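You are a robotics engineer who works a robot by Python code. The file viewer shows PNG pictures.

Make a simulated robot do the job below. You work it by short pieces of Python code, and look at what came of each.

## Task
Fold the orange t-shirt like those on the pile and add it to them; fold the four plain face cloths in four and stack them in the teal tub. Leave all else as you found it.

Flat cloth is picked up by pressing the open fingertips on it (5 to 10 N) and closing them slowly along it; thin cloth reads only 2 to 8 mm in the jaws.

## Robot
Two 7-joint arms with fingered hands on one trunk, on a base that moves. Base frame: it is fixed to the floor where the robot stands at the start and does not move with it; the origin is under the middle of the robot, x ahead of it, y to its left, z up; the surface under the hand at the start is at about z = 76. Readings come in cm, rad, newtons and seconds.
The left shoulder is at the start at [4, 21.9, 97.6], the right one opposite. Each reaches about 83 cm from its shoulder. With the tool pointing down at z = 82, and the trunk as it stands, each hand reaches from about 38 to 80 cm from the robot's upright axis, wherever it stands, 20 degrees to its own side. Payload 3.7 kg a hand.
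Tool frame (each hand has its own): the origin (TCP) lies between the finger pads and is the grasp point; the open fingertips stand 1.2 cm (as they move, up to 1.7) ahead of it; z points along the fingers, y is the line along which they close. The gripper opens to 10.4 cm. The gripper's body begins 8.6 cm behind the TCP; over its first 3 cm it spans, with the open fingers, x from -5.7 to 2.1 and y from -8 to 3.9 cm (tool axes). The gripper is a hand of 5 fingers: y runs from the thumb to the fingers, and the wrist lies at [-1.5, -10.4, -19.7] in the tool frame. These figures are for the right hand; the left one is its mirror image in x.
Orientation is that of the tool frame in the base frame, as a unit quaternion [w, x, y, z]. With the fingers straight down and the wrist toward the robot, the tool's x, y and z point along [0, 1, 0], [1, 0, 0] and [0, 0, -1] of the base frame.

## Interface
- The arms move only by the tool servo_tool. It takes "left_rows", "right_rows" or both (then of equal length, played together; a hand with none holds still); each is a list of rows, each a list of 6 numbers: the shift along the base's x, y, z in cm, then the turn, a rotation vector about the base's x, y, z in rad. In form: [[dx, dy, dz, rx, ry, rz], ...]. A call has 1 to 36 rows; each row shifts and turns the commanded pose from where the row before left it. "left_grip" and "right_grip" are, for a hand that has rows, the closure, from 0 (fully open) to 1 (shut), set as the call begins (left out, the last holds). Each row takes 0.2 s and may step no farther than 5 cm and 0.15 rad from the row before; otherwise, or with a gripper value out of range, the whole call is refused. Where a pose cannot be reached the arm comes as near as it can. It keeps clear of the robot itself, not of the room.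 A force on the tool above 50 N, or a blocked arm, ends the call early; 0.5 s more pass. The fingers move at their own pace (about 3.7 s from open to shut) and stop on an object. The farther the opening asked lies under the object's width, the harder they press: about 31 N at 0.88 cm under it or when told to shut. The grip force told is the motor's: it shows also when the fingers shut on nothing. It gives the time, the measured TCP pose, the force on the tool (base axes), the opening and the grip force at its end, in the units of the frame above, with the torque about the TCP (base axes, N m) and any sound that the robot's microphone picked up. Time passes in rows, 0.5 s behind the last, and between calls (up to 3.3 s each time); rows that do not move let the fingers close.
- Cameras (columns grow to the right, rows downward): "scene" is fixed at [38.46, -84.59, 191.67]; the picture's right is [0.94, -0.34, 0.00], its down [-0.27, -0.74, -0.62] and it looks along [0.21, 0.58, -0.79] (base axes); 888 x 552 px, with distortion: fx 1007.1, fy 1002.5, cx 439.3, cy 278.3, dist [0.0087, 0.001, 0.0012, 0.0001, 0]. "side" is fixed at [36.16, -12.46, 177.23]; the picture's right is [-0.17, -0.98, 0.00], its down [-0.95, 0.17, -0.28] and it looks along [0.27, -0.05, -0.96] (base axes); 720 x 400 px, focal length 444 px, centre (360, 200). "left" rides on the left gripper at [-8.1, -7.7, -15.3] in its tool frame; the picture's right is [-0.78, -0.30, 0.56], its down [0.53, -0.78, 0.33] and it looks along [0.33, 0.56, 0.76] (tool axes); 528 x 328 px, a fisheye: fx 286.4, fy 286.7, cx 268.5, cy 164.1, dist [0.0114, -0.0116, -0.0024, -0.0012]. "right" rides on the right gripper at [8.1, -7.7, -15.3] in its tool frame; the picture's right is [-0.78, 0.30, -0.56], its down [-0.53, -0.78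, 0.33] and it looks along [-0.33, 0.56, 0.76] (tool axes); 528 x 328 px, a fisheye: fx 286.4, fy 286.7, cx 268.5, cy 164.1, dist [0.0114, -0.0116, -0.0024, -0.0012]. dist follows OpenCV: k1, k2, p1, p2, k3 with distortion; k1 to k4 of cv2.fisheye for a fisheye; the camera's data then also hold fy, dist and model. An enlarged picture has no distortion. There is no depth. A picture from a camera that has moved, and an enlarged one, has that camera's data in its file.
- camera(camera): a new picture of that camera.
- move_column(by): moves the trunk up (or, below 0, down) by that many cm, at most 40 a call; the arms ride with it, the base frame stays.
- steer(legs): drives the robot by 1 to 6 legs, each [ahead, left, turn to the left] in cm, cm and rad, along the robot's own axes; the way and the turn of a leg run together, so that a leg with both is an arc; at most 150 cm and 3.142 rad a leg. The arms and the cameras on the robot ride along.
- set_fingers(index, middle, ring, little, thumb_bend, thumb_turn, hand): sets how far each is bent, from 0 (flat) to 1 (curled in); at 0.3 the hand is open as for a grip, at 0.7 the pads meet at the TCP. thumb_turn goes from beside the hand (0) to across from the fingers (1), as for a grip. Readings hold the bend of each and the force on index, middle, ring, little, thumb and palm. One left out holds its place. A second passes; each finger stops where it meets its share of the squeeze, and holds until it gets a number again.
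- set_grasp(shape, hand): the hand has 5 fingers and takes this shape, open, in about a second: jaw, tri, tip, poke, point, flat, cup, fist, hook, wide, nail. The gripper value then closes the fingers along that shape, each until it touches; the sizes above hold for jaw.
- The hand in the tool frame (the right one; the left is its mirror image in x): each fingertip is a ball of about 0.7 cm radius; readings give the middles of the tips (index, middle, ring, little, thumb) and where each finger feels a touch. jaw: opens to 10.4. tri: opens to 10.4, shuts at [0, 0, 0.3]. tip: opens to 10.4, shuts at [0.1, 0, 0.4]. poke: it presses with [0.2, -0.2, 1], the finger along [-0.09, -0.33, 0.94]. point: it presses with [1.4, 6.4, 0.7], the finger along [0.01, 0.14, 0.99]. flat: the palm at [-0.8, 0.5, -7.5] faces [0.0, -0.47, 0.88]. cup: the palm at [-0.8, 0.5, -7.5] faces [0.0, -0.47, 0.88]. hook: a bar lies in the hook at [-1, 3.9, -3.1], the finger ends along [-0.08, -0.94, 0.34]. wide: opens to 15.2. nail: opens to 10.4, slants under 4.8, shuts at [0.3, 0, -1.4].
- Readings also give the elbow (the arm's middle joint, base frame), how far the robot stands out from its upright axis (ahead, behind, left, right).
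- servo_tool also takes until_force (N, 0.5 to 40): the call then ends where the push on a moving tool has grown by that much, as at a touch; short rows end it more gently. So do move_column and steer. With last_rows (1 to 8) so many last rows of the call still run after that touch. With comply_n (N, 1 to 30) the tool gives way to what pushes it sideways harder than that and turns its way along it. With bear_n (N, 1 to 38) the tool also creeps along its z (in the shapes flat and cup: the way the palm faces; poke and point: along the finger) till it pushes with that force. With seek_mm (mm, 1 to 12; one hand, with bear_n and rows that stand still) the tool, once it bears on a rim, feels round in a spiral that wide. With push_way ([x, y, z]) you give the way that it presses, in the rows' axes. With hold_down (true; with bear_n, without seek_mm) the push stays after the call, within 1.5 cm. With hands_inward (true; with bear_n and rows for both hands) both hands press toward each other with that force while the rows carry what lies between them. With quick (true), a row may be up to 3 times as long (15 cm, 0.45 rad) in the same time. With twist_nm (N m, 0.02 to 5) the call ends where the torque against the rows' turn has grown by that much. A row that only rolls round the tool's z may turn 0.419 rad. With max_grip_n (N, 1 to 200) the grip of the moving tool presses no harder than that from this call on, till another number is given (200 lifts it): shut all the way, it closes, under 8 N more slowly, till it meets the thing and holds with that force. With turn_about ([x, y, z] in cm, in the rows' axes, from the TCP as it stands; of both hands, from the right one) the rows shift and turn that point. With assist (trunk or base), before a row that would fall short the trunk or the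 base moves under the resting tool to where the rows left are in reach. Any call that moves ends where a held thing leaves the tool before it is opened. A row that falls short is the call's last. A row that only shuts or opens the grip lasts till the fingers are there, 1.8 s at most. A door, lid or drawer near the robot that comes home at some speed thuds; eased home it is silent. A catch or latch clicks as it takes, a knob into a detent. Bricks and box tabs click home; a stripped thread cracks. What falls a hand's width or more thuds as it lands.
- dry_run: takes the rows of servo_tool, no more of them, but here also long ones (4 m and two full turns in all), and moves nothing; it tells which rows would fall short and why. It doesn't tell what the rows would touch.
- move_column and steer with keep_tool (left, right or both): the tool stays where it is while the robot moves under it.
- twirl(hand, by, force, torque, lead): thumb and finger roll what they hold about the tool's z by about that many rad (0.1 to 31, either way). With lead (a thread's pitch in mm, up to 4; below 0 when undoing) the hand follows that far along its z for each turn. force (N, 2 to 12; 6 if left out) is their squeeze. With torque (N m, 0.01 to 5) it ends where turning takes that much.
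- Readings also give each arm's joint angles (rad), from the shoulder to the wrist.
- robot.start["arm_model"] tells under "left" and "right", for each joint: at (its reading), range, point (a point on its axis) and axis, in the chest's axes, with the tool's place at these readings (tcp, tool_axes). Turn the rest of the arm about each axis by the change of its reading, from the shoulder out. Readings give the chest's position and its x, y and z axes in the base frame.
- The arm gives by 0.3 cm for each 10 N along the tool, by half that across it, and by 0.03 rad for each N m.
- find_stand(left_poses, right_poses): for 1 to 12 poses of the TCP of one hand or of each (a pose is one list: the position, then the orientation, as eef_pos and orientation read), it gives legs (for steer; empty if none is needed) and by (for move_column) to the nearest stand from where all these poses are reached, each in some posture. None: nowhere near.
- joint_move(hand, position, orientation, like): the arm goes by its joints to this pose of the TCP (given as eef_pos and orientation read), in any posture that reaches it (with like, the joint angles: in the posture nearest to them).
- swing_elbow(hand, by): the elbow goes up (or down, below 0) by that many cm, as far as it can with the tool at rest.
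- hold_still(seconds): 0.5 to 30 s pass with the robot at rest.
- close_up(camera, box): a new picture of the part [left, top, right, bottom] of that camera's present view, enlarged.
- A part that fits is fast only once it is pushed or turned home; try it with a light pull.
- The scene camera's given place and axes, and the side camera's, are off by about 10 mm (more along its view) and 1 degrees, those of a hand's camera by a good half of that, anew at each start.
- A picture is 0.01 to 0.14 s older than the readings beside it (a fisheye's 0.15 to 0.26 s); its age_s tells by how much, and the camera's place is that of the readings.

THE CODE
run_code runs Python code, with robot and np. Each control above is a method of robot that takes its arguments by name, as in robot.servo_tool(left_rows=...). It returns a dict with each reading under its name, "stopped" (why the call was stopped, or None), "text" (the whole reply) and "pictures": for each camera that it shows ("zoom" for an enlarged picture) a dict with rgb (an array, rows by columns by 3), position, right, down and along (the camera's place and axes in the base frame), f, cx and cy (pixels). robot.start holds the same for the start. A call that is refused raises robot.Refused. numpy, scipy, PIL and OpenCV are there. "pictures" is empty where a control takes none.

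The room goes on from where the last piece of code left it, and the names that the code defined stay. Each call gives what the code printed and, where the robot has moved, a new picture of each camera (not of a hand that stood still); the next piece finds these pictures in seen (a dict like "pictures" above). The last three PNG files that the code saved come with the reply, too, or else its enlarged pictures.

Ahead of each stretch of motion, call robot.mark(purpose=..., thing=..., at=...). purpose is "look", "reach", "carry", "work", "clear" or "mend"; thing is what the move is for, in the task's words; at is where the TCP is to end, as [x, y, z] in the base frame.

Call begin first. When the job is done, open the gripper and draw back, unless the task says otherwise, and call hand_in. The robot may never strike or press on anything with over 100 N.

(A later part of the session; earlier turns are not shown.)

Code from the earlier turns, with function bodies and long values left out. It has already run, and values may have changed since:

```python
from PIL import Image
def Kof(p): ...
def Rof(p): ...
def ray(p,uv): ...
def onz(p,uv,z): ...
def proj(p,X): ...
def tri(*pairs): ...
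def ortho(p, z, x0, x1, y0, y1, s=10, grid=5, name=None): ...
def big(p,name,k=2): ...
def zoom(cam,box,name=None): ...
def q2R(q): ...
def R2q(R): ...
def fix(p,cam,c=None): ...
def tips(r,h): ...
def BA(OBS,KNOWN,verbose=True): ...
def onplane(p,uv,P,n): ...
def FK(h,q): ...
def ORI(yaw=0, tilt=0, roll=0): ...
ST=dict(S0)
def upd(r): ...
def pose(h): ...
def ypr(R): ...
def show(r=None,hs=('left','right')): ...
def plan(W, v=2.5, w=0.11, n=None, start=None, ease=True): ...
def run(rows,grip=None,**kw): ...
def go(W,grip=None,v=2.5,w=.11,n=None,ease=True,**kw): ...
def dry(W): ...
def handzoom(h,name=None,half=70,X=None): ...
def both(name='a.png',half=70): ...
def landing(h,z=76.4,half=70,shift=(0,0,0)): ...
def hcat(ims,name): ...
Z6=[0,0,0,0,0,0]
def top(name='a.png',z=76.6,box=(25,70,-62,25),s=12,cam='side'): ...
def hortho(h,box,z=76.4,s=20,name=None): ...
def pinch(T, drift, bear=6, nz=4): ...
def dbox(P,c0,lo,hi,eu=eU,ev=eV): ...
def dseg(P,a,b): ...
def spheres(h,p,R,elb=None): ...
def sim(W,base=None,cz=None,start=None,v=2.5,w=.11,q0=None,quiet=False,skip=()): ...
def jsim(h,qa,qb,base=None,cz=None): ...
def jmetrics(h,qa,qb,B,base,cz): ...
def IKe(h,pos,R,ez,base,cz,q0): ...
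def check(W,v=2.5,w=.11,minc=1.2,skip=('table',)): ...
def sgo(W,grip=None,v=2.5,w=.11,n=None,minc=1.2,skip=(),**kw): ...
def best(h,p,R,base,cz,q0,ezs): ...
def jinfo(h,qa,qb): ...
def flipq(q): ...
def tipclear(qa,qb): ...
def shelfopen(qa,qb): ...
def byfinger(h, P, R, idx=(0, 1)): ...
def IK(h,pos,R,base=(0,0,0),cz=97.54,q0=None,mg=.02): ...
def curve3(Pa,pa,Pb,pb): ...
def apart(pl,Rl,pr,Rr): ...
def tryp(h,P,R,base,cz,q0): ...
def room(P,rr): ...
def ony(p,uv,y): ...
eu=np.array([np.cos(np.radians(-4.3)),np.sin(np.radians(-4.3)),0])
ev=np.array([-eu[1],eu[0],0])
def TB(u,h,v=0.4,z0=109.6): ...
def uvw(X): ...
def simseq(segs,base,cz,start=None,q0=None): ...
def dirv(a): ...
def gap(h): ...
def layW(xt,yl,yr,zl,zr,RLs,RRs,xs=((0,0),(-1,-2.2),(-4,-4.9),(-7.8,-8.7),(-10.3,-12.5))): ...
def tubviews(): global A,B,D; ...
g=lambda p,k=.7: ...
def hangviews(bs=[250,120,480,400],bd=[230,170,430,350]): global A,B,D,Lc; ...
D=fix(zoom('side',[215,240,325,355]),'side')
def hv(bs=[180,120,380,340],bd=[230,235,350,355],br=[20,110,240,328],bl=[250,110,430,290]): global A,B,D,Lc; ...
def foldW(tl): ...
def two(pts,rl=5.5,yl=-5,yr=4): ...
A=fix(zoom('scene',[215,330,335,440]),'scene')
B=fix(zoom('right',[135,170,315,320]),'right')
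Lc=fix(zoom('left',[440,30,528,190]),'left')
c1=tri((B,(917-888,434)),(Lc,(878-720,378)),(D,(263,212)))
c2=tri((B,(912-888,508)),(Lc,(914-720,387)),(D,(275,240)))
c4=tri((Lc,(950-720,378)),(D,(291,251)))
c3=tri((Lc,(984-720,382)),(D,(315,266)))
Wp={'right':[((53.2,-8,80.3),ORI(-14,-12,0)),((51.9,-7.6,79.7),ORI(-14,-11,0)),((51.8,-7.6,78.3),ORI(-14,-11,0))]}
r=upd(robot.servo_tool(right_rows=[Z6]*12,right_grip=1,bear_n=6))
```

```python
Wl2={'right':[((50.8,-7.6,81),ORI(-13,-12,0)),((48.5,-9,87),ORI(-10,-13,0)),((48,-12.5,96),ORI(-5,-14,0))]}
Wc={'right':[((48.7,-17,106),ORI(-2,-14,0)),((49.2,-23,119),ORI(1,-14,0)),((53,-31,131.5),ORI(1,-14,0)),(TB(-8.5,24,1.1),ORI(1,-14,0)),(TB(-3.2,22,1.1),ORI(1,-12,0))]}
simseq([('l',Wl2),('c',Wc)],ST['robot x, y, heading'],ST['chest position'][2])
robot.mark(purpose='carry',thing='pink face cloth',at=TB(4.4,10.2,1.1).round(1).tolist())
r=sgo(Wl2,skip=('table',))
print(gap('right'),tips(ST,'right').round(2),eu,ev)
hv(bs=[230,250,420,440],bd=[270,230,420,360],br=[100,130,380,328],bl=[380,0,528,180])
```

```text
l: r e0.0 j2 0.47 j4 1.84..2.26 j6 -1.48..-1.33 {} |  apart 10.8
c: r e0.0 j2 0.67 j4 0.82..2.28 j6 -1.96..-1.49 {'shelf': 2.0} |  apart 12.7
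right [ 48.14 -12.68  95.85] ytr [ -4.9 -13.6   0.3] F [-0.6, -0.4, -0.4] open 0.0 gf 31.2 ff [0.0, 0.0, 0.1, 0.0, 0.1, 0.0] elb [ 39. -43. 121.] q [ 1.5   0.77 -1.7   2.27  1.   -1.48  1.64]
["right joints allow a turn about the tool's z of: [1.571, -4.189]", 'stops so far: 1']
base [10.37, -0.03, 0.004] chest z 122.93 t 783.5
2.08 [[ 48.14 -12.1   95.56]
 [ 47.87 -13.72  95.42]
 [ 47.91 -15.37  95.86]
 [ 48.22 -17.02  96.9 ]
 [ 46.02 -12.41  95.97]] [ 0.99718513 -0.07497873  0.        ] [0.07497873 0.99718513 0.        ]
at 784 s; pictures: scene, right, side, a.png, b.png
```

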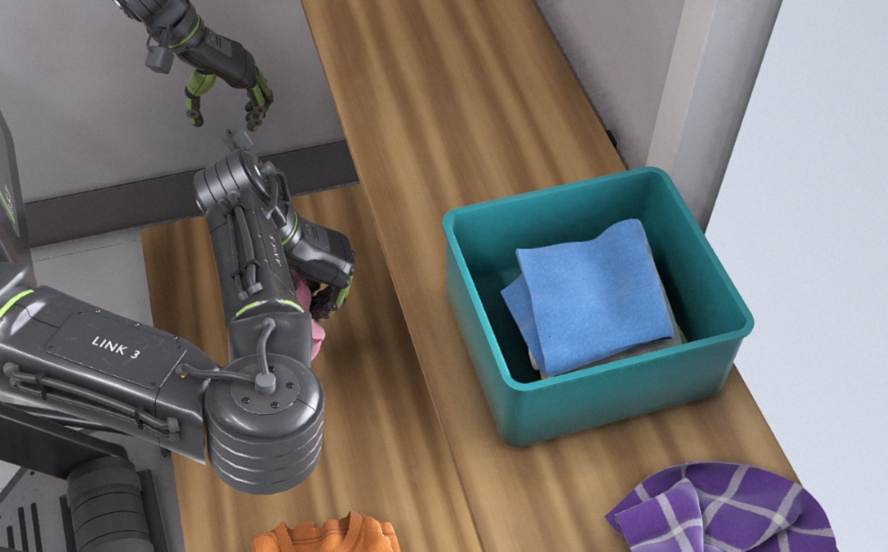

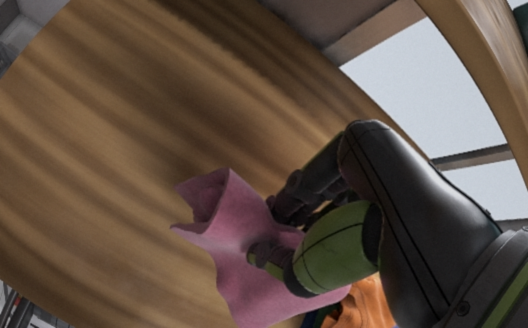

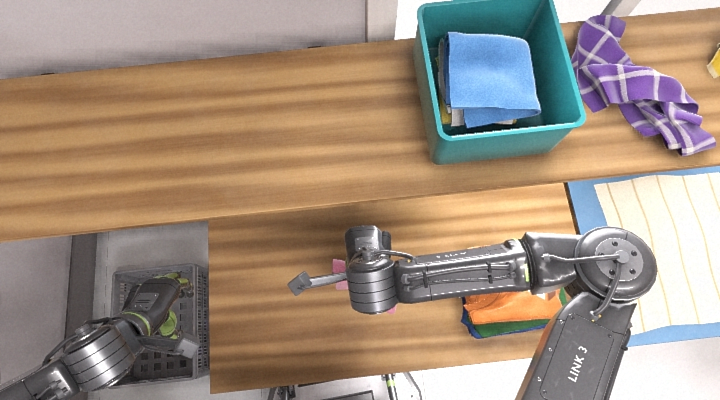

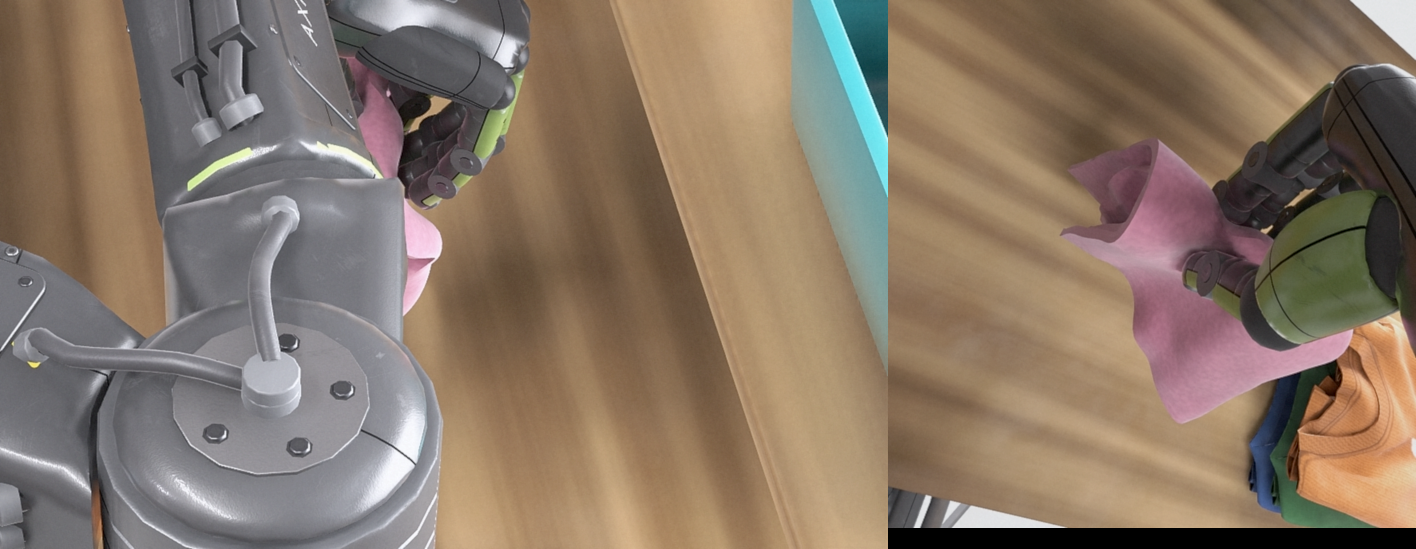

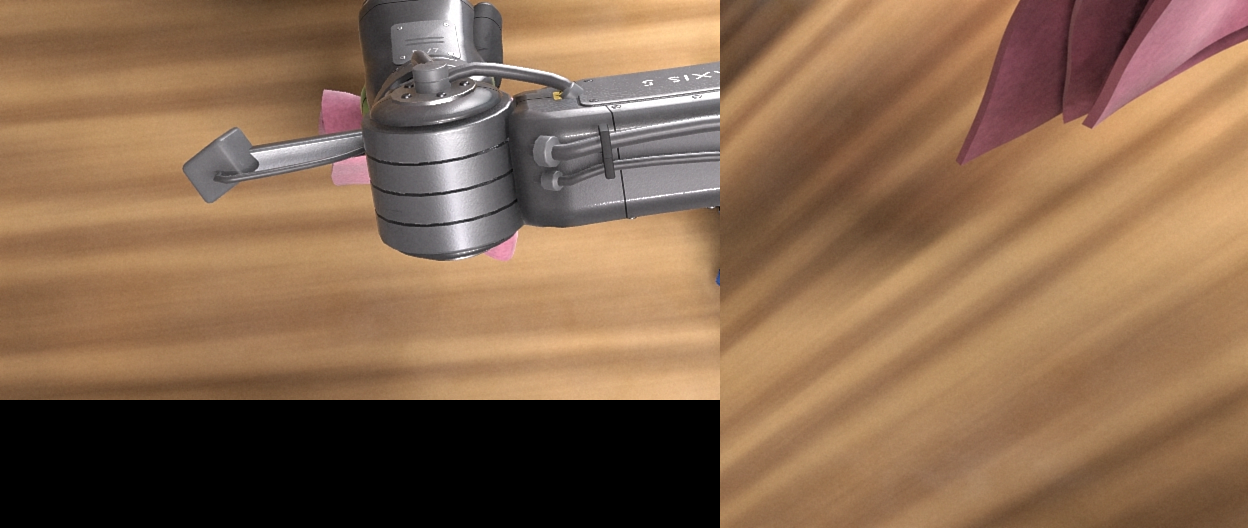

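```python
B2=fix(zoom('right',[160,155,260,255]),'right');L2=fix(zoom('left',[440,0,528,70]),'left')
hcat([g(B2,.7),g(L2,.7)],'a.png')
p1=tri((B,(1069-888,168)),(Lc,(962-720,163)));print('c1',p1,p1[0]-pose('right')[0])
for uv in [(1065,122),(1090,127)]:
    for ub in [(1061,234),(1103,212),(1120,250)]:
        print(uv,ub,tri((B,(ub[0]-888,ub[1])),(Lc,(uv[0]-720,uv[1]))))
print('right corner',tri((B,(1180-888,422)),(D,(508,260))))
print('fold L',tri((B,(1157-888,139)),(D,(324,90))))
print('fold R',tri((B,(1350-888,345)),(A,(441,250))))
```

```text
c1 (array([49.27, -7.06, 84.82]), [0.0, 0.0]) [  1.13   5.62 -11.03]
(1065, 122) (1061, 234) (array([45.95, -7.66, 88.29]), [0.49, 0.49])
(1065, 122) (1103, 212) (array([ 47.5 , -10.19,  84.9 ]), [0.16, 0.16])
(1065, 122) (1120, 250) (array([ 46.88, -12.11,  83.32]), [1.07, 1.07])
(1090, 127) (1061, 234) (array([45.57, -7.88, 87.98]), [0.08, 0.08])
(1090, 127) (1103, 212) (array([ 47.04, -10.33,  84.79]), [0.63, 0.63])
(1090, 127) (1120, 250) (array([ 46.47, -12.6 ,  82.57]), [0.57, 0.57])
right corner (array([ 38.92, -17.42,  89.82]), [0.08, 0.08])
fold L (array([50.02, -8.17, 97.08]), [0.02, 0.02])
fold R (array([ 46.91, -20.32,  97.22]), [1.3, 1.3])
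at 784 s; pictures: a.png
```

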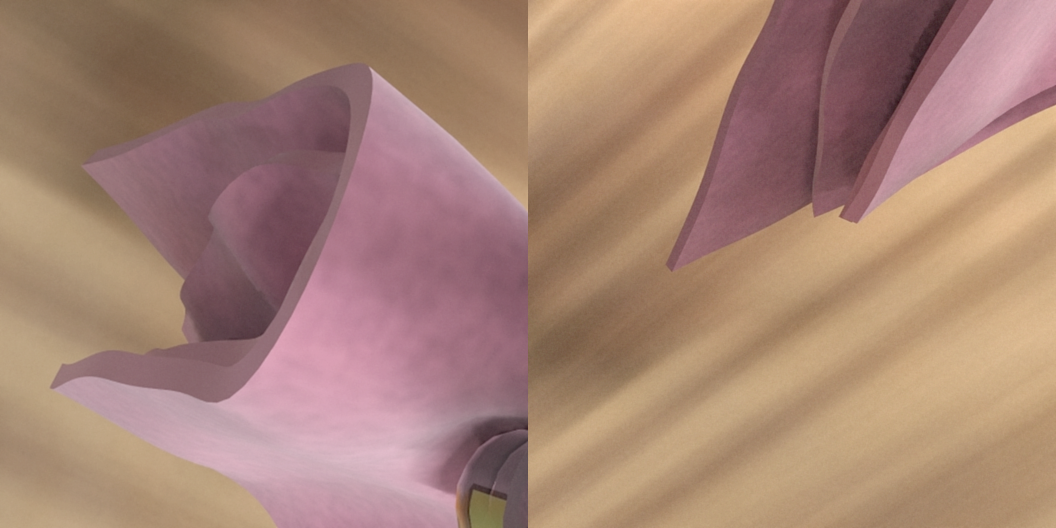

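```python
At=fix(zoom('scene',[470,190,710,400]),'scene');Dt=fix(zoom('side',[420,15,570,140]),'side')
Image.fromarray(At['rgb']).save('a.png');Image.fromarray(Dt['rgb']).save('b.png')
```

```text
at 784 s; pictures: a.png, b.png
```

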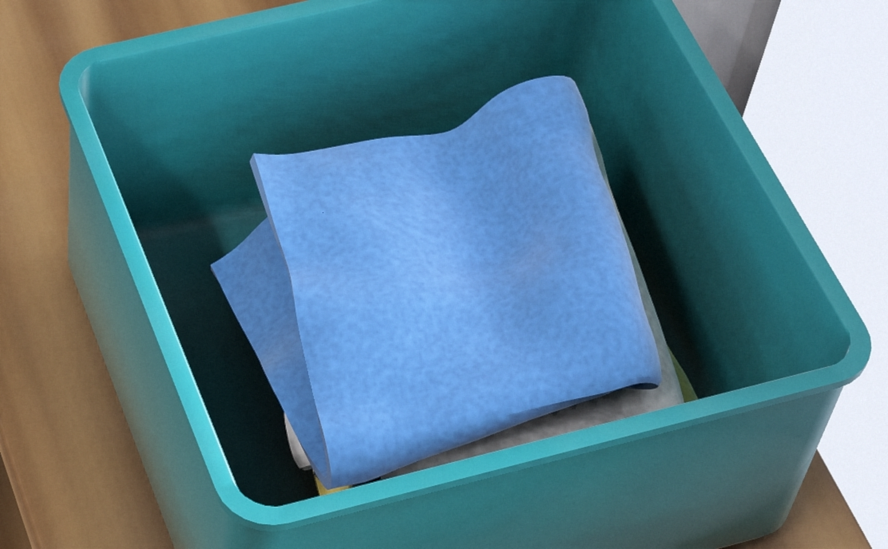

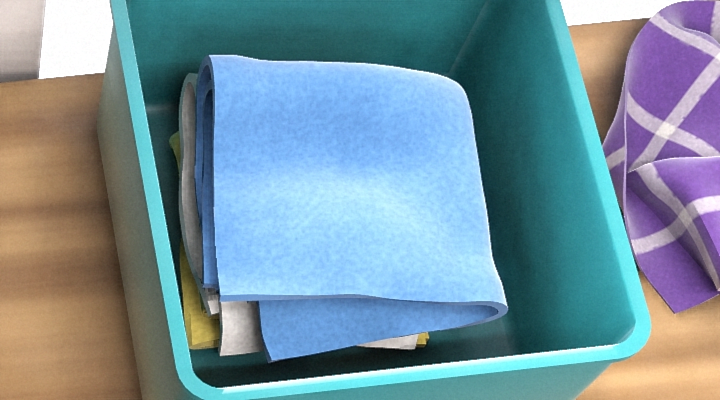

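```python
for nm,a,d in [('top near-left',(254,154),(219,296)),('low near-left',(211,266),(270,360)),('near-right',(330,484),(508,306)),('fold right',(658,384),(458,84)),('fold left',(565,76),(212,57))]:
    X,e=tri((At,a),(Dt,d));print(nm,uvw(X),e)
print('near mid',[uvw(tri((At,(293,290)),(Dt,(x,297)))[0]).tolist()+tri((At,(293,290)),(Dt,(x,297)))[1] for x in (330,360,390)])
vv=0.9
Wc={'right':[((48.7,-17,106),ORI(-2,-14,0)),((49.2,-23,119),ORI(0,-14,0)),((52.5,-31,132.5),ORI(0,-14,0)),(TB(-10,24.3,vv),ORI(0,-14,0)),(TB(-6.2,22.3,vv),ORI(0,-13,0)),(TB(-5.2,19.3,vv),ORI(0,-12,0))]}
Wt={'right':[(TB(-3.6,17.2,vv),ORI(0,-11,0)),(TB(-.5,15.3,vv),ORI(0,-9,0)),(TB(2.4,13.1,vv),ORI(0,-6,0)),(TB(4.0,11.4,vv),ORI(0,-4,0)),(TB(4.4,10.4,vv),ORI(0,-3,0))]}
simseq([('c',Wc),('t',Wt)],ST['robot x, y, heading'],ST['chest position'][2]);print(check(Wc))
```

```text
top near-left [-3.9  6.9  6.7] [0.03, 0.03]
low near-left [-6.3  4.3  4.1] [0.05, 0.05]
near-right [-5.7 -6.9  6. ] [0.17, 0.17]
fold right [ 6.2 -6.6  6.8] [0.1, 0.1]
fold left [7.6 5.8 8.8] [0.1, 0.1]
near mid [[-4.2, 1.4, 5.7, 0.14, 0.14], [-4.7, 0.4, 7.0, 0.04, 0.04], [-5.3, -0.5, 8.2, 0.21, 0.21]]
c: r e0.0 j2 0.77 j4 1.02..2.29 j6 -1.98..-1.48 {'shelf': 2.0} |  apart 12.9
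t: r e0.0 j2 0.75 j4 0.95..1.10 j6 -1.72..-1.37 {'tub': 2.7} |  apart 48.6
[]
at 784 s; pictures: none, as the robot has not moved
```

```python
yw=-3
Wc={'right':[((48.7,-17,106),ORI(-4,-14,0)),((49.2,-23,119),ORI(yw,-14,0)),((52.5,-31,132.3),ORI(yw,-14,0)),(TB(-10.5,24.0,vv),ORI(yw,-14,0)),(TB(-7.2,22.3,vv),ORI(yw,-13,0)),(TB(-6.3,19.6,vv),ORI(yw,-12,0))]}
robot.mark(purpose='carry',thing='pink face cloth',at=TB(4.2,10.4,vv).round(1).tolist())
r=sgo(Wc,v=3)
print(gap('right'),uvw(pose('right')[0]))
B=fix(zoom('right',[70,108,330,328]),'right');D=fix(zoom('side',[400,20,600,200]),'side');A=fix(zoom('scene',[380,120,740,420]),'scene')
hcat([B['rgb'],D['rgb']],'a.png');hcat([A['rgb']],'b.png')
```

```text
right [ 63.53 -35.84 129.16] ytr [ -3.3 -12.2  -0.4] F [-0.5, -0.2, 0.0] open 0.0 gf 31.1 ff [0.0, 0.1, 0.0, 0.1, 0.0, 0.1] elb [ 33. -44. 135.] q [ 2.16  0.85 -1.58  1.18  1.6  -1.72  0.38]
["right joints allow a turn about the tool's z of: [1.571, -1.047]", 'stops so far: 1']
base [10.37, -0.03, 0.004] chest z 122.83 t 789.8
2.08 [-6.4  0.9 19.6]
at 790 s; pictures: scene, right, side, a.png, b.png
```

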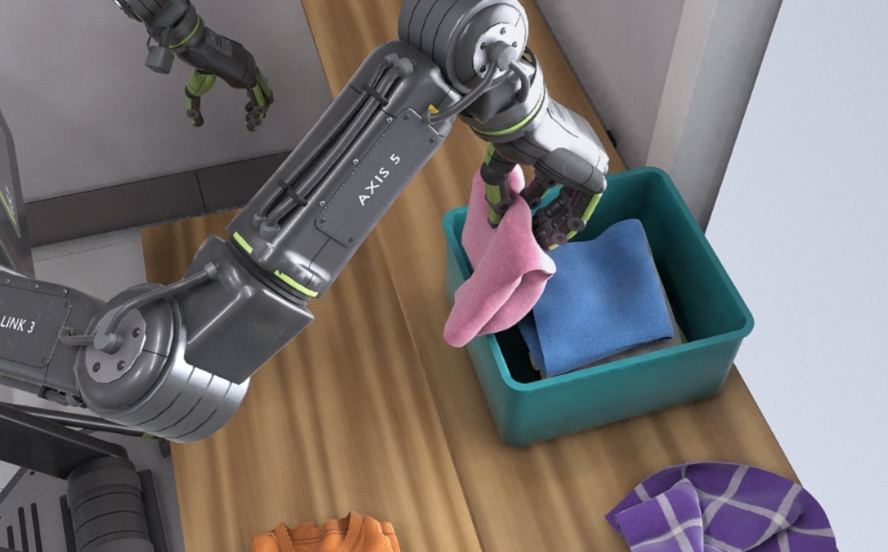

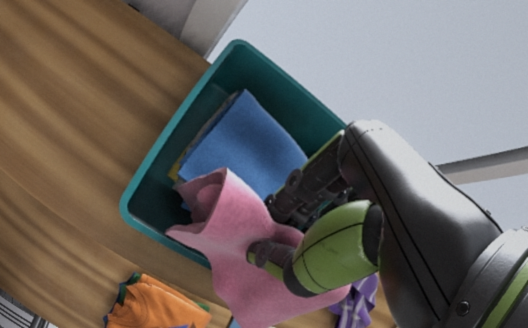

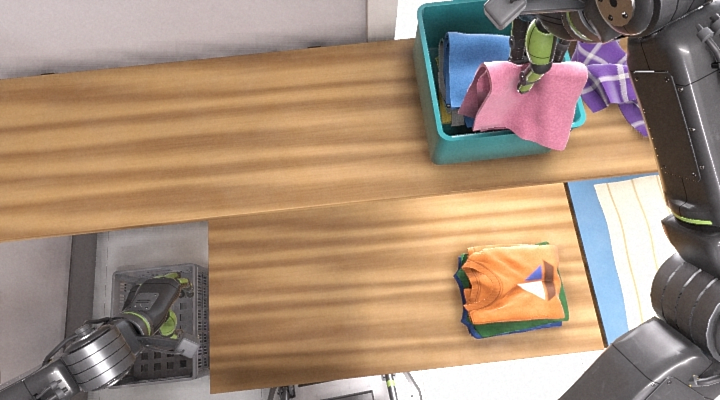

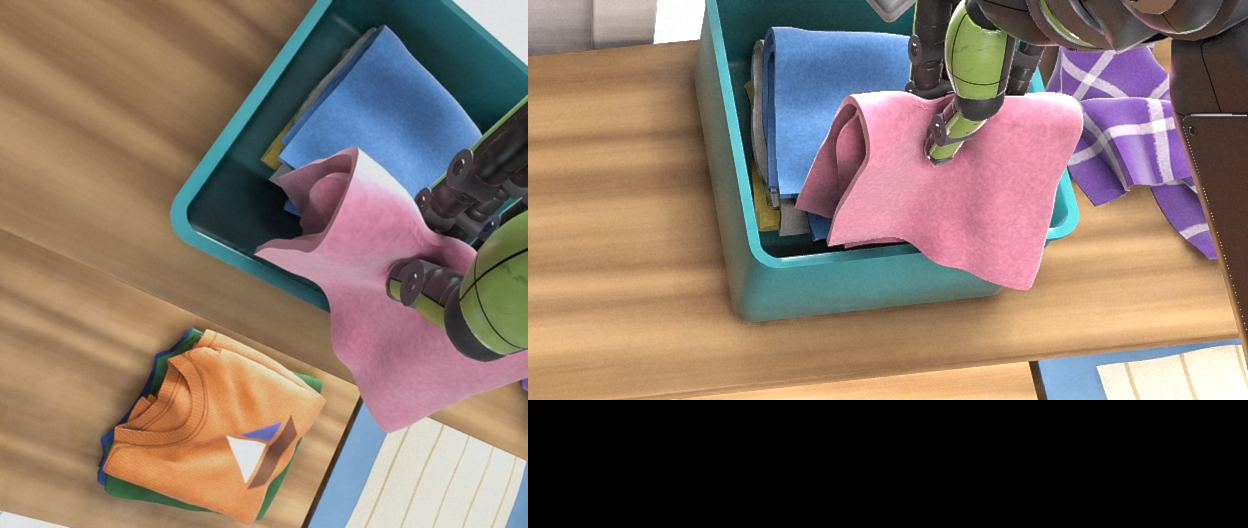

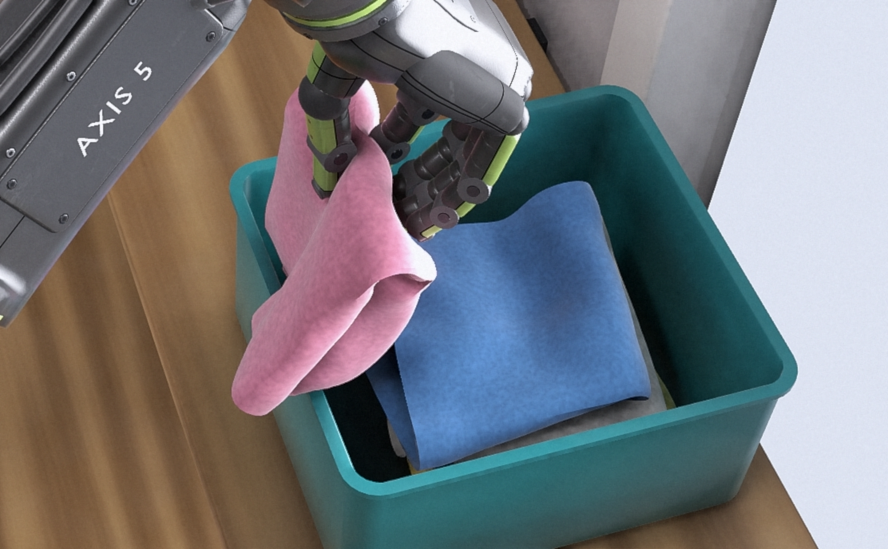

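```python
Wt={'right':[(TB(-5.2,18.3,vv),ORI(yw,-12,0)),(TB(-3.2,17.0,vv),ORI(yw,-11,0)),(TB(0.2,15.3,vv),ORI(yw,-9,0))]}
r=sgo(Wt,v=1.2)
print(gap('right'),uvw(pose('right')[0]))
B=fix(zoom('right',[70,108,330,328]),'right');D=fix(zoom('side',[400,10,600,180]),'side');A=fix(zoom('scene',[420,130,760,420]),'scene')
hcat([B['rgb'],D['rgb']],'a.png');hcat([A['rgb']],'b.png')
```

```text
right [ 70.03 -36.22 124.83] ytr [-3.  -9.2  0.2] F [-0.5, -0.1, -0.2] open 0.0 gf 31.0 ff [0.0, 0.0, 0.0, 0.0, 0.0, 0.0] elb [ 36. -43. 134.] q [ 2.02  0.77 -1.57  1.01  1.54 -1.54  0.3 ]
["right joints allow a turn about the tool's z of: [1.396, -0.698]", 'stops so far: 1']
base [10.37, -0.03, 0.004] chest z 122.83 t 791.9
2.08 [ 0.2  1.  15.2]
at 792 s; pictures: scene, right, side, a.png, b.png
```

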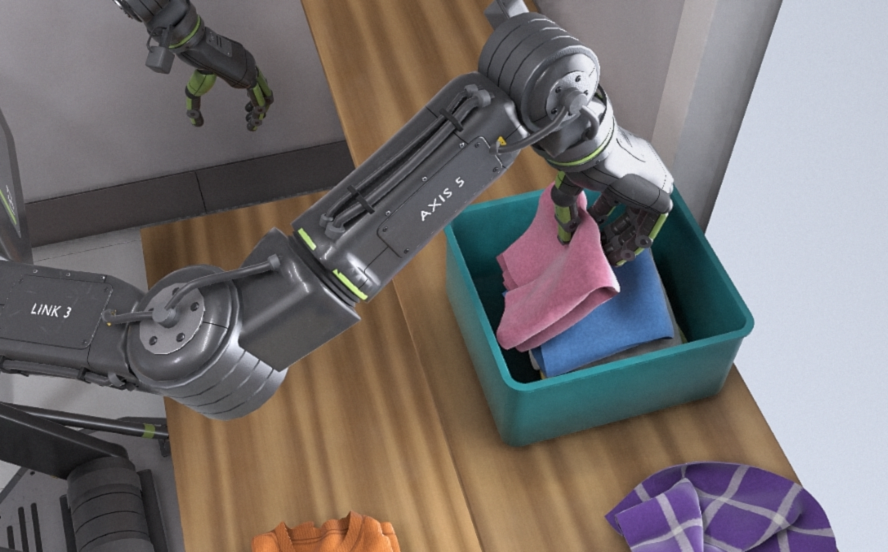

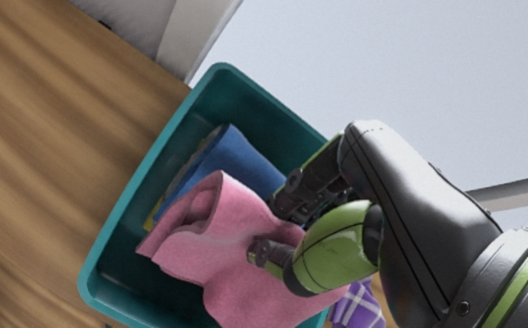

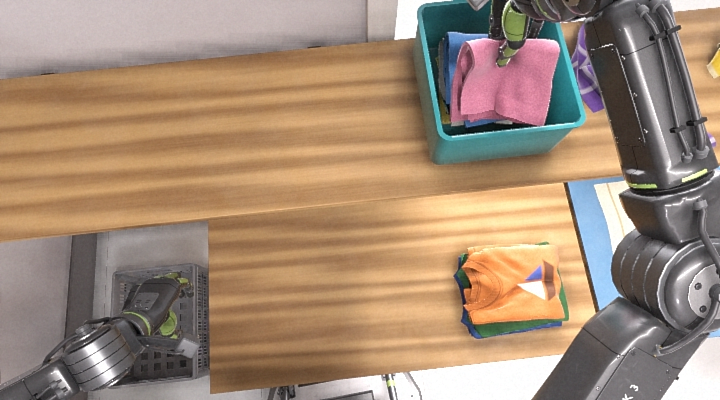

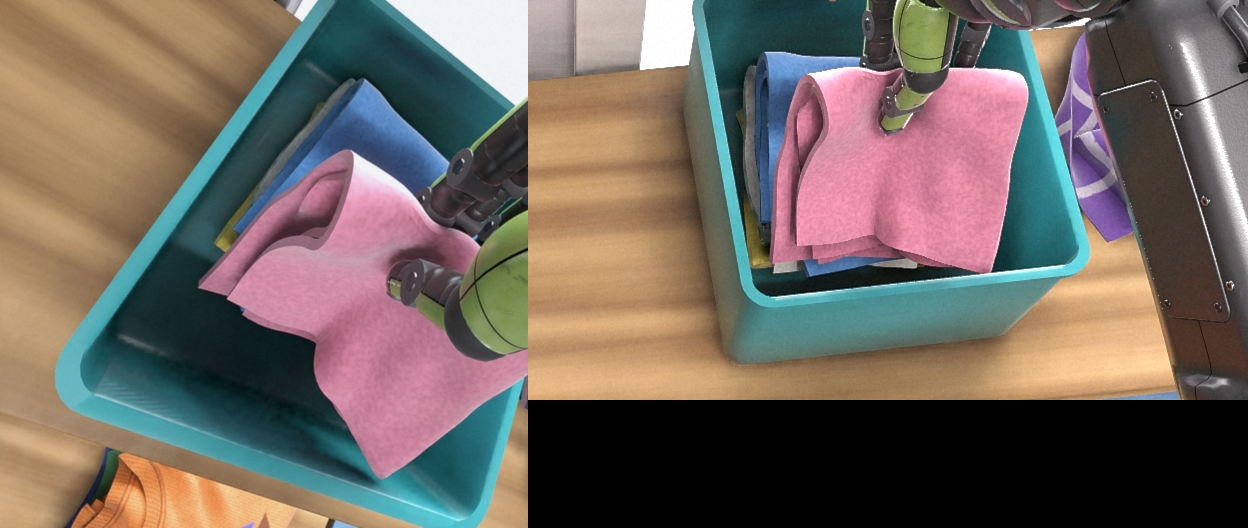

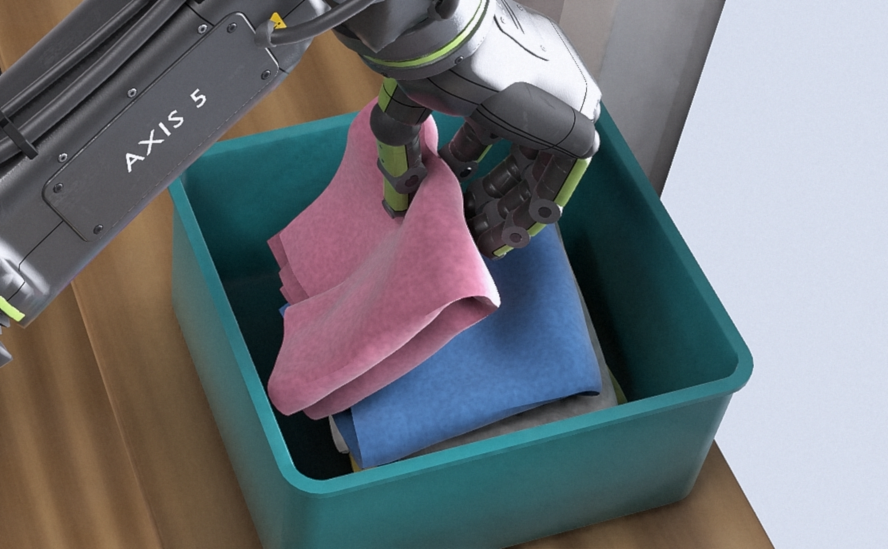

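```python
for nm,prs in [('c1',((B,(199,287)),(D,(244,262)))),('c4',((B,(228,299)),(D,(270,244)),(A,(268,240)))),('right top',((B,(382,478)),(D,(462,272)),(A,(285,414)))),('foldL',((B,(351,150)),(D,(280,76)))),('foldR',((D,(494,82)),(A,(498,302))))]:
    X,e=tri(*prs);print(nm,uvw(X),e)
print([uvw(t).tolist() for t in tips(ST,'right')])
```

```text
c1 [-5.5  6.9  5.3] [0.04, 0.04]
c4 [-5.8  5.7  7.7] [0.44, 0.21, 0.62]
right top [-9.4 -5.2  9.2] [0.16, 0.1, 0.16]
foldL [ 2.1  5.3 14.1] [0.07, 0.07]
foldR [-0.4 -6.3 15.6] [0.21, 0.21]
[[0.3, 1.5, 14.9], [0.0, -0.1, 14.8], [0.2, -1.7, 15.3], [0.6, -3.3, 16.3], [-1.9, 1.1, 15.2]]
at 792 s; pictures: none, as the robot has not moved
```

```python
Wt={'right':[(TB(2.6,13.6,vv),ORI(0,-7,0)),(TB(4.3,11.9,vv),ORI(2,-5,0)),(TB(4.9,10.8,vv),ORI(3,-4,0))]}
r=sgo(Wt,v=1.2,minc=.8)
print(gap('right'),uvw(pose('right')[0]))
B=fix(zoom('right',[70,108,330,328]),'right');D=fix(zoom('side',[400,10,600,180]),'side');A=fix(zoom('scene',[420,130,760,420]),'scene')
hcat([B['rgb'],D['rgb']],'a.png');hcat([A['rgb']],'b.png')
```

```text
right [ 74.76 -36.71 120.47] ytr [ 2.8 -3.8  0.2] F [-0.4, -0.2, 0.4] open 0.0 gf 31.0 ff [0.1, 0.1, 0.0, 0.1, 0.1, 0.1] elb [ 38. -42. 131.] q [ 1.91  0.74 -1.57  0.92  1.56 -1.33  0.14]
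["right joints allow a turn about the tool's z of: [1.396, -0.524]", 'stops so far: 1']
base [10.37, -0.03, 0.004] chest z 122.89 t 794.4
2.04 [ 4.9  0.9 10.9]
at 794 s; pictures: scene, right, side, a.png, b.png
```

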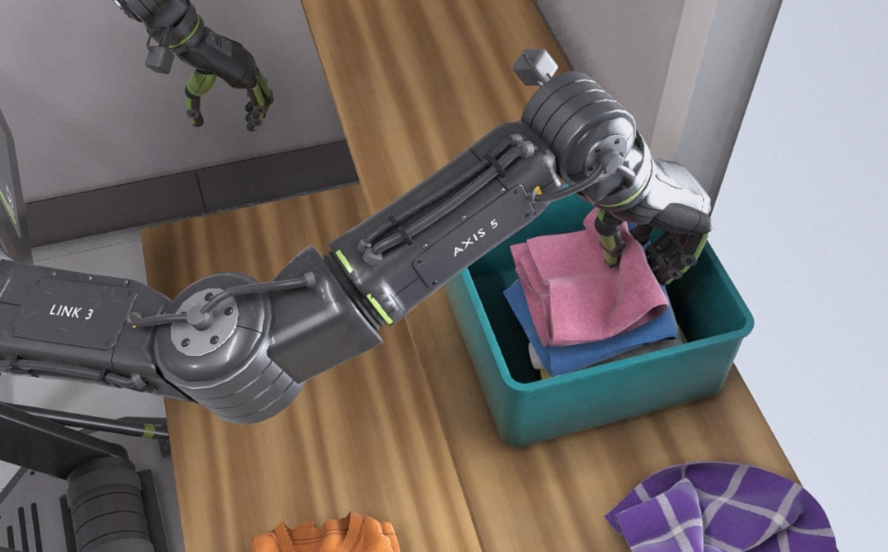

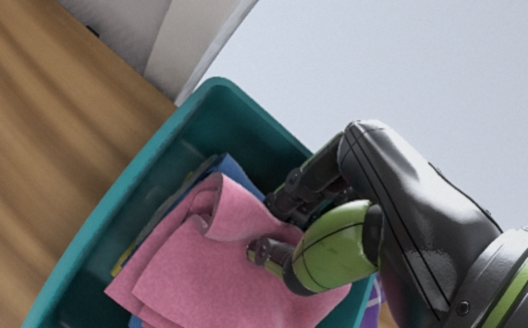

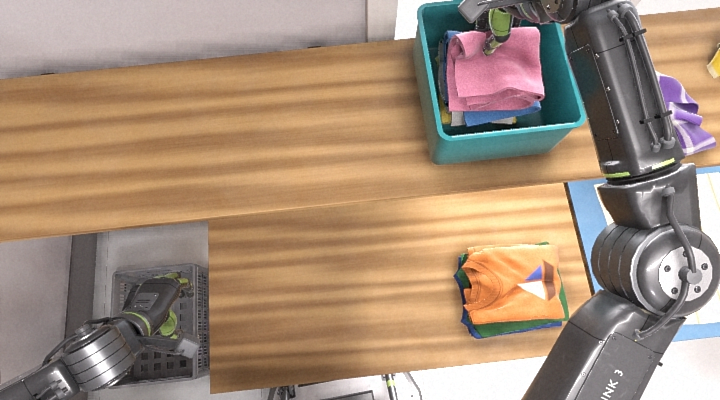

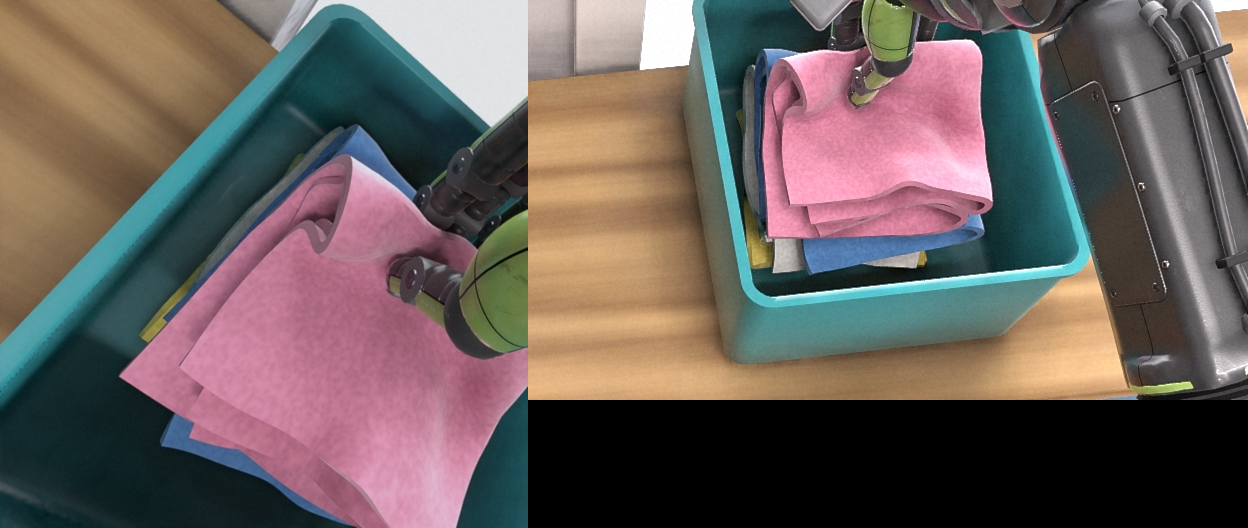

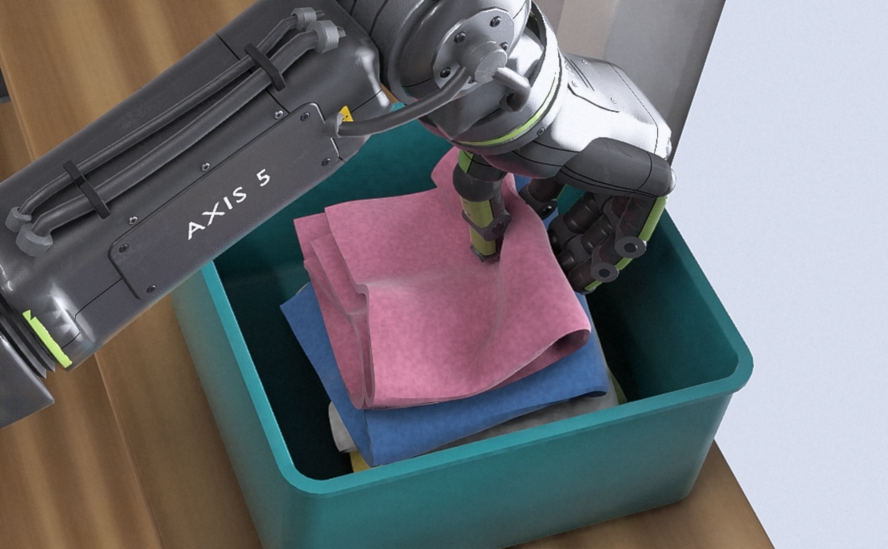

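```python
robot.mark(purpose='clear',thing='pink face cloth',at=TB(3.5,19,vv).round(1).tolist())
Wo={'right':[(TB(5.4,11.7,vv),ORI(3,-3,0))]}
Wu={'right':[(TB(5.3,14.5,vv),ORI(3,-3,0)),(TB(2.5,19,vv),ORI(2,-7,0))]}
simseq([('o',Wo),('u',Wu)],ST['robot x, y, heading'],ST['chest position'][2])
rows=plan(Wo,n=7,ease=False)['right']+plan(Wu,n=6,start={'right':(Wo['right'][0][0],Wo['right'][0][1])})['right']
r=run({'right':rows},grip=.62);show(r,['right'])
B=fix(zoom('right',[70,108,330,328]),'right');D=fix(zoom('side',[400,10,600,180]),'side');A=fix(zoom('scene',[420,130,760,420]),'scene')
hcat([B['rgb'],D['rgb']],'a.png');hcat([A['rgb']],'b.png')
```

```text
o: r e0.0 j2 0.71 j4 0.85..0.87 j6 -1.33..-1.33 {'tub': 2.9} |  apart 47.9
u: r e0.0 j2 0.60 j4 0.66..0.79 j6 -1.54..-1.36 {} |  apart 46.5
right [ 72.34 -36.45 128.62] ytr [ 2.4 -7.  -0.3] F [-0.3, 0.1, 0.1] open 3.91 gf 0.2 ff [0.1, 0.1, 0.0, 0.0, 0.1, 0.0] elb [ 38. -39. 135.] q [ 2.05  0.63 -1.53  0.72  1.55 -1.55  0.06]
["right joints allow a turn about the tool's z of: [1.222, -0.349]", 'stops so far: 1']
base [10.37, -0.03, 0.004] chest z 122.89 t 797.6
at 798 s; pictures: scene, right, side, a.png, b.png
```

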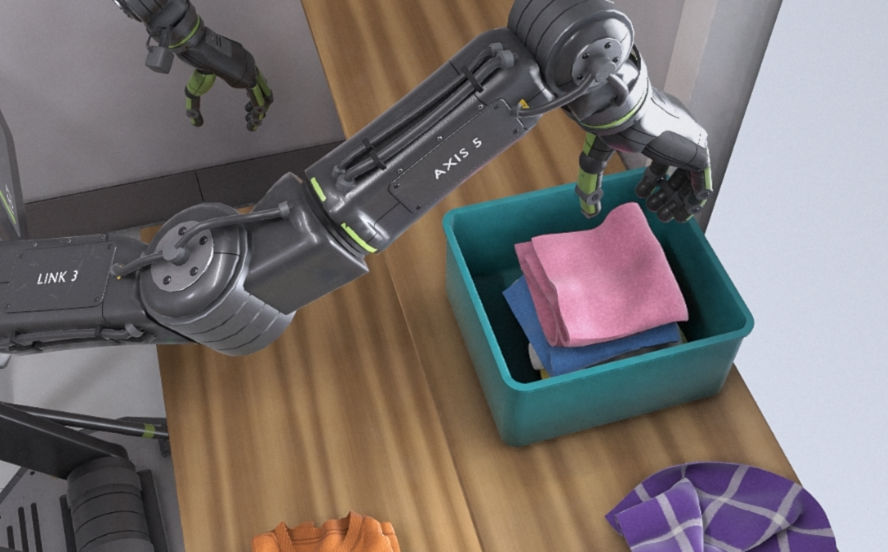

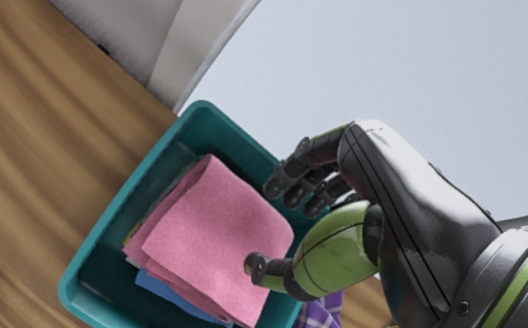

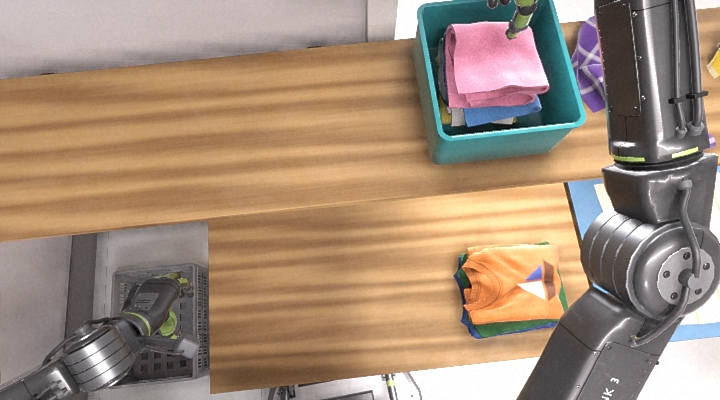

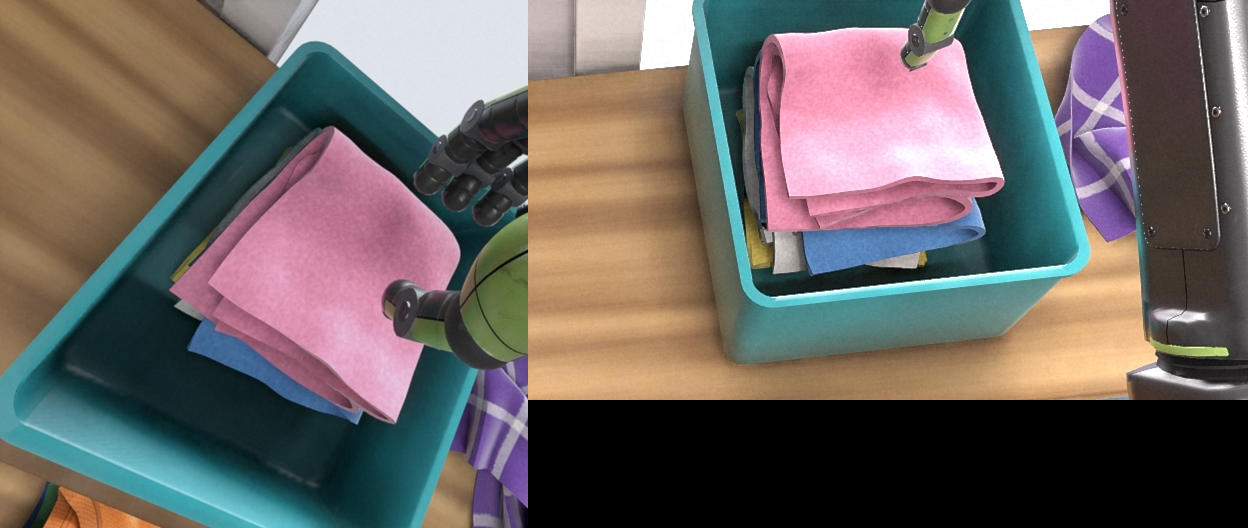

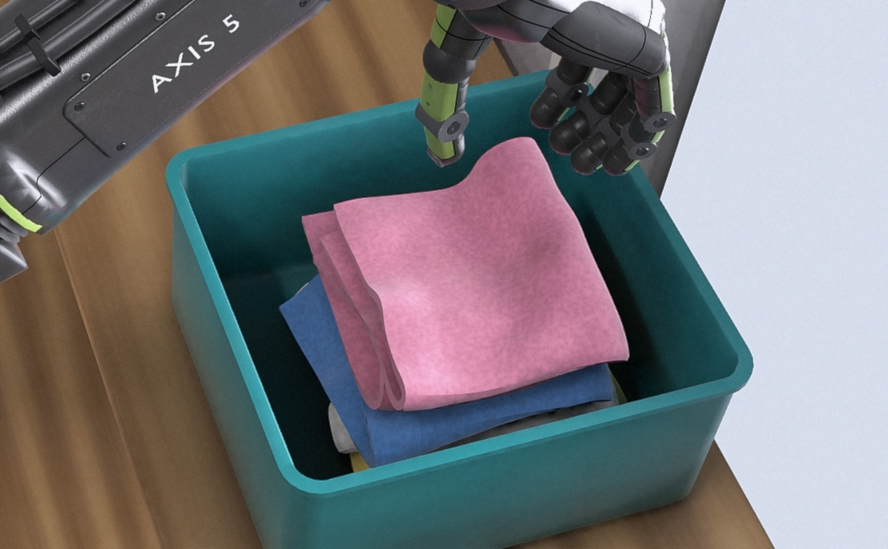

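```python
for nm,prs in [('c1',((B,(170,289)),(D,(240,230)),(A,(302,216)))),('c4',((B,(208,285)),(D,(262,196)),(A,(334,205)))),('c3',((B,(215,329)),(D,(282,214)),(A,(322,237)))),('right top',((B,(396,422)),(D,(475,183)),(A,(403,405)))),('foldL',((B,(328,127)),(D,(246,35)),(A,(525,138)))),('foldR',((B,(458,250)),(A,(628,358))))]:
    X,e=tri(*prs);print(nm,uvw(X),e)
Image.fromarray(zoom('scene',[480,180,720,400])['rgb']).save('a.png')
Image.fromarray(zoom('side',[425,10,575,140])['rgb']).save('b.png')
Image.fromarray(zoom('right',[110,140,310,328])['rgb']).save('c.png')
```

```text
c1 [-4.1  7.2  7.1] [0.1, 0.09, 0.02]
c4 [-3.   6.   9.1] [0.14, 0.15, 0.02]
c3 [-4.3  4.5  8.8] [0.48, 0.48, 0.18]
right top [-4.1 -6.9 10.3] [0.28, 0.24, 0.17]
foldL [ 7.1  6.  11.2] [0.22, 0.17, 0.31]
foldR [ 7.1 -6.7  9.2] [0.03, 0.03]
at 798 s; pictures: a.png, b.png, c.png
```

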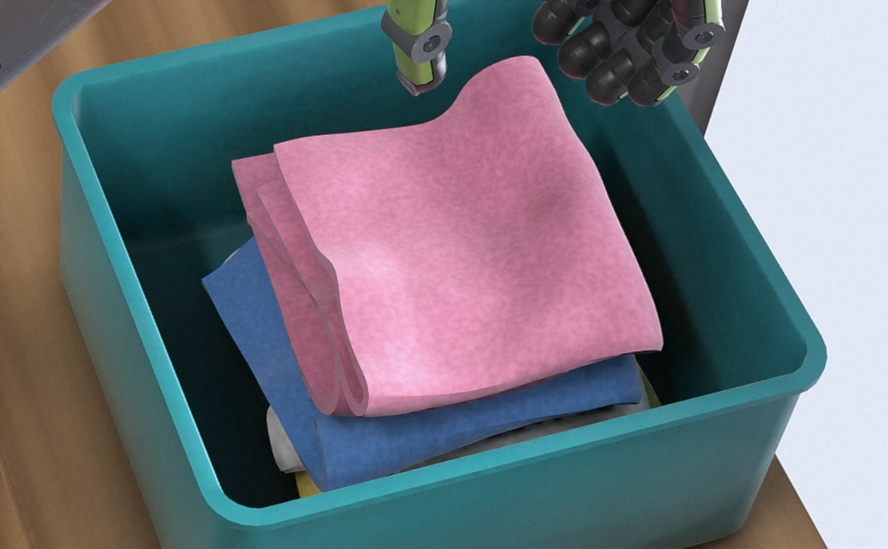

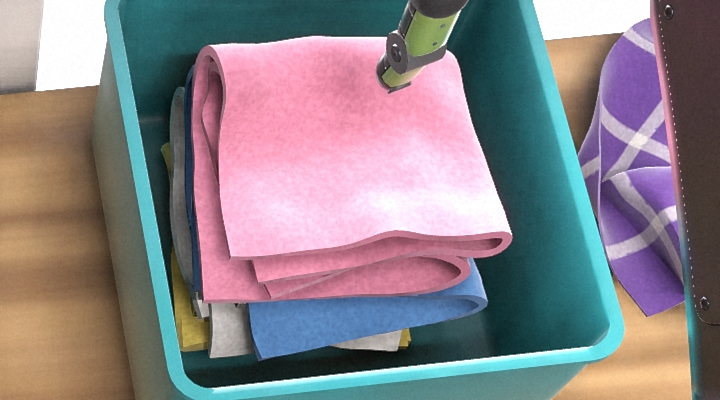

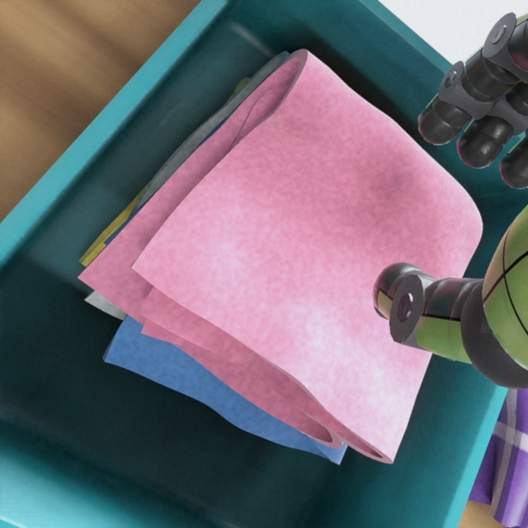

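```python
pl,Rl=pose('left')
Wb={'right':[(TB(-5,20,vv),ORI(1,-10,0)),((55,-29,126.5),ORI(1,-13,0)),((47,-24,119),ORI(1,-14,0))],
    'left':[(pl+[-.3,.3,.8],Rl),(pl+[-.7,.7,2],Rl),(pl+[-1,1,3],Rl)]}
simseq([('b',Wb)],ST['robot x, y, heading'],ST['chest position'][2])
robot.mark(purpose='clear',thing='pink face cloth',at=[47,-24,119])
r=sgo(Wb,grip=0,v=2.5)
s0=robot.start['pictures']
now={c:robot.camera(camera=c)['pictures'][c]['rgb'] for c in ('scene','side')}
Image.fromarray(np.vstack([s0['scene']['rgb'],now['scene']])).save('a.png')
Image.fromarray(np.vstack([s0['side']['rgb'],now['side']])).save('b.png')
```

```text
b: l e0.0 j2 1.12 j4 2.40..2.45 j6 -1.44..-1.40 {} | r e0.0 j2 0.66 j4 0.77..2.15 j6 -1.76..-1.57 {} |  apart 30.7
right [ 47.03 -23.98 119.01] ytr [  0.7 -13.7  -0. ] F [-0.4, -0.1, 0.3] open 9.77 gf 0.0 ff [0.0, 0.0, 0.0, 0.1, 0.0, 0.1] elb [ 28. -50. 131.] q [ 2.15  1.12 -1.56  2.16  1.73 -1.67  1.04]
left [44.45 20.98 98.97] ytr [ -9.8 -12.   -0.1] F [-0.7, 0.7, -0.4] open 9.87 gf 0.0 ff [0.0, 0.0, 0.1, 0.0, 0.0, 0.0] elb [ 27.  51. 119.] q [ 1.21  1.19 -1.28  2.46  1.07 -1.44  1.09]
["left joints allow a turn about the tool's z of: [4.014, -1.745]", "right joints allow a turn about the tool's z of: [2.269, -2.793]", 'stops so far: 1']
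base [10.37, -0.03, 0.004] chest z 122.79 t 801.9
at 802 s; pictures: scene, right, left, side, a.png, b.png
```

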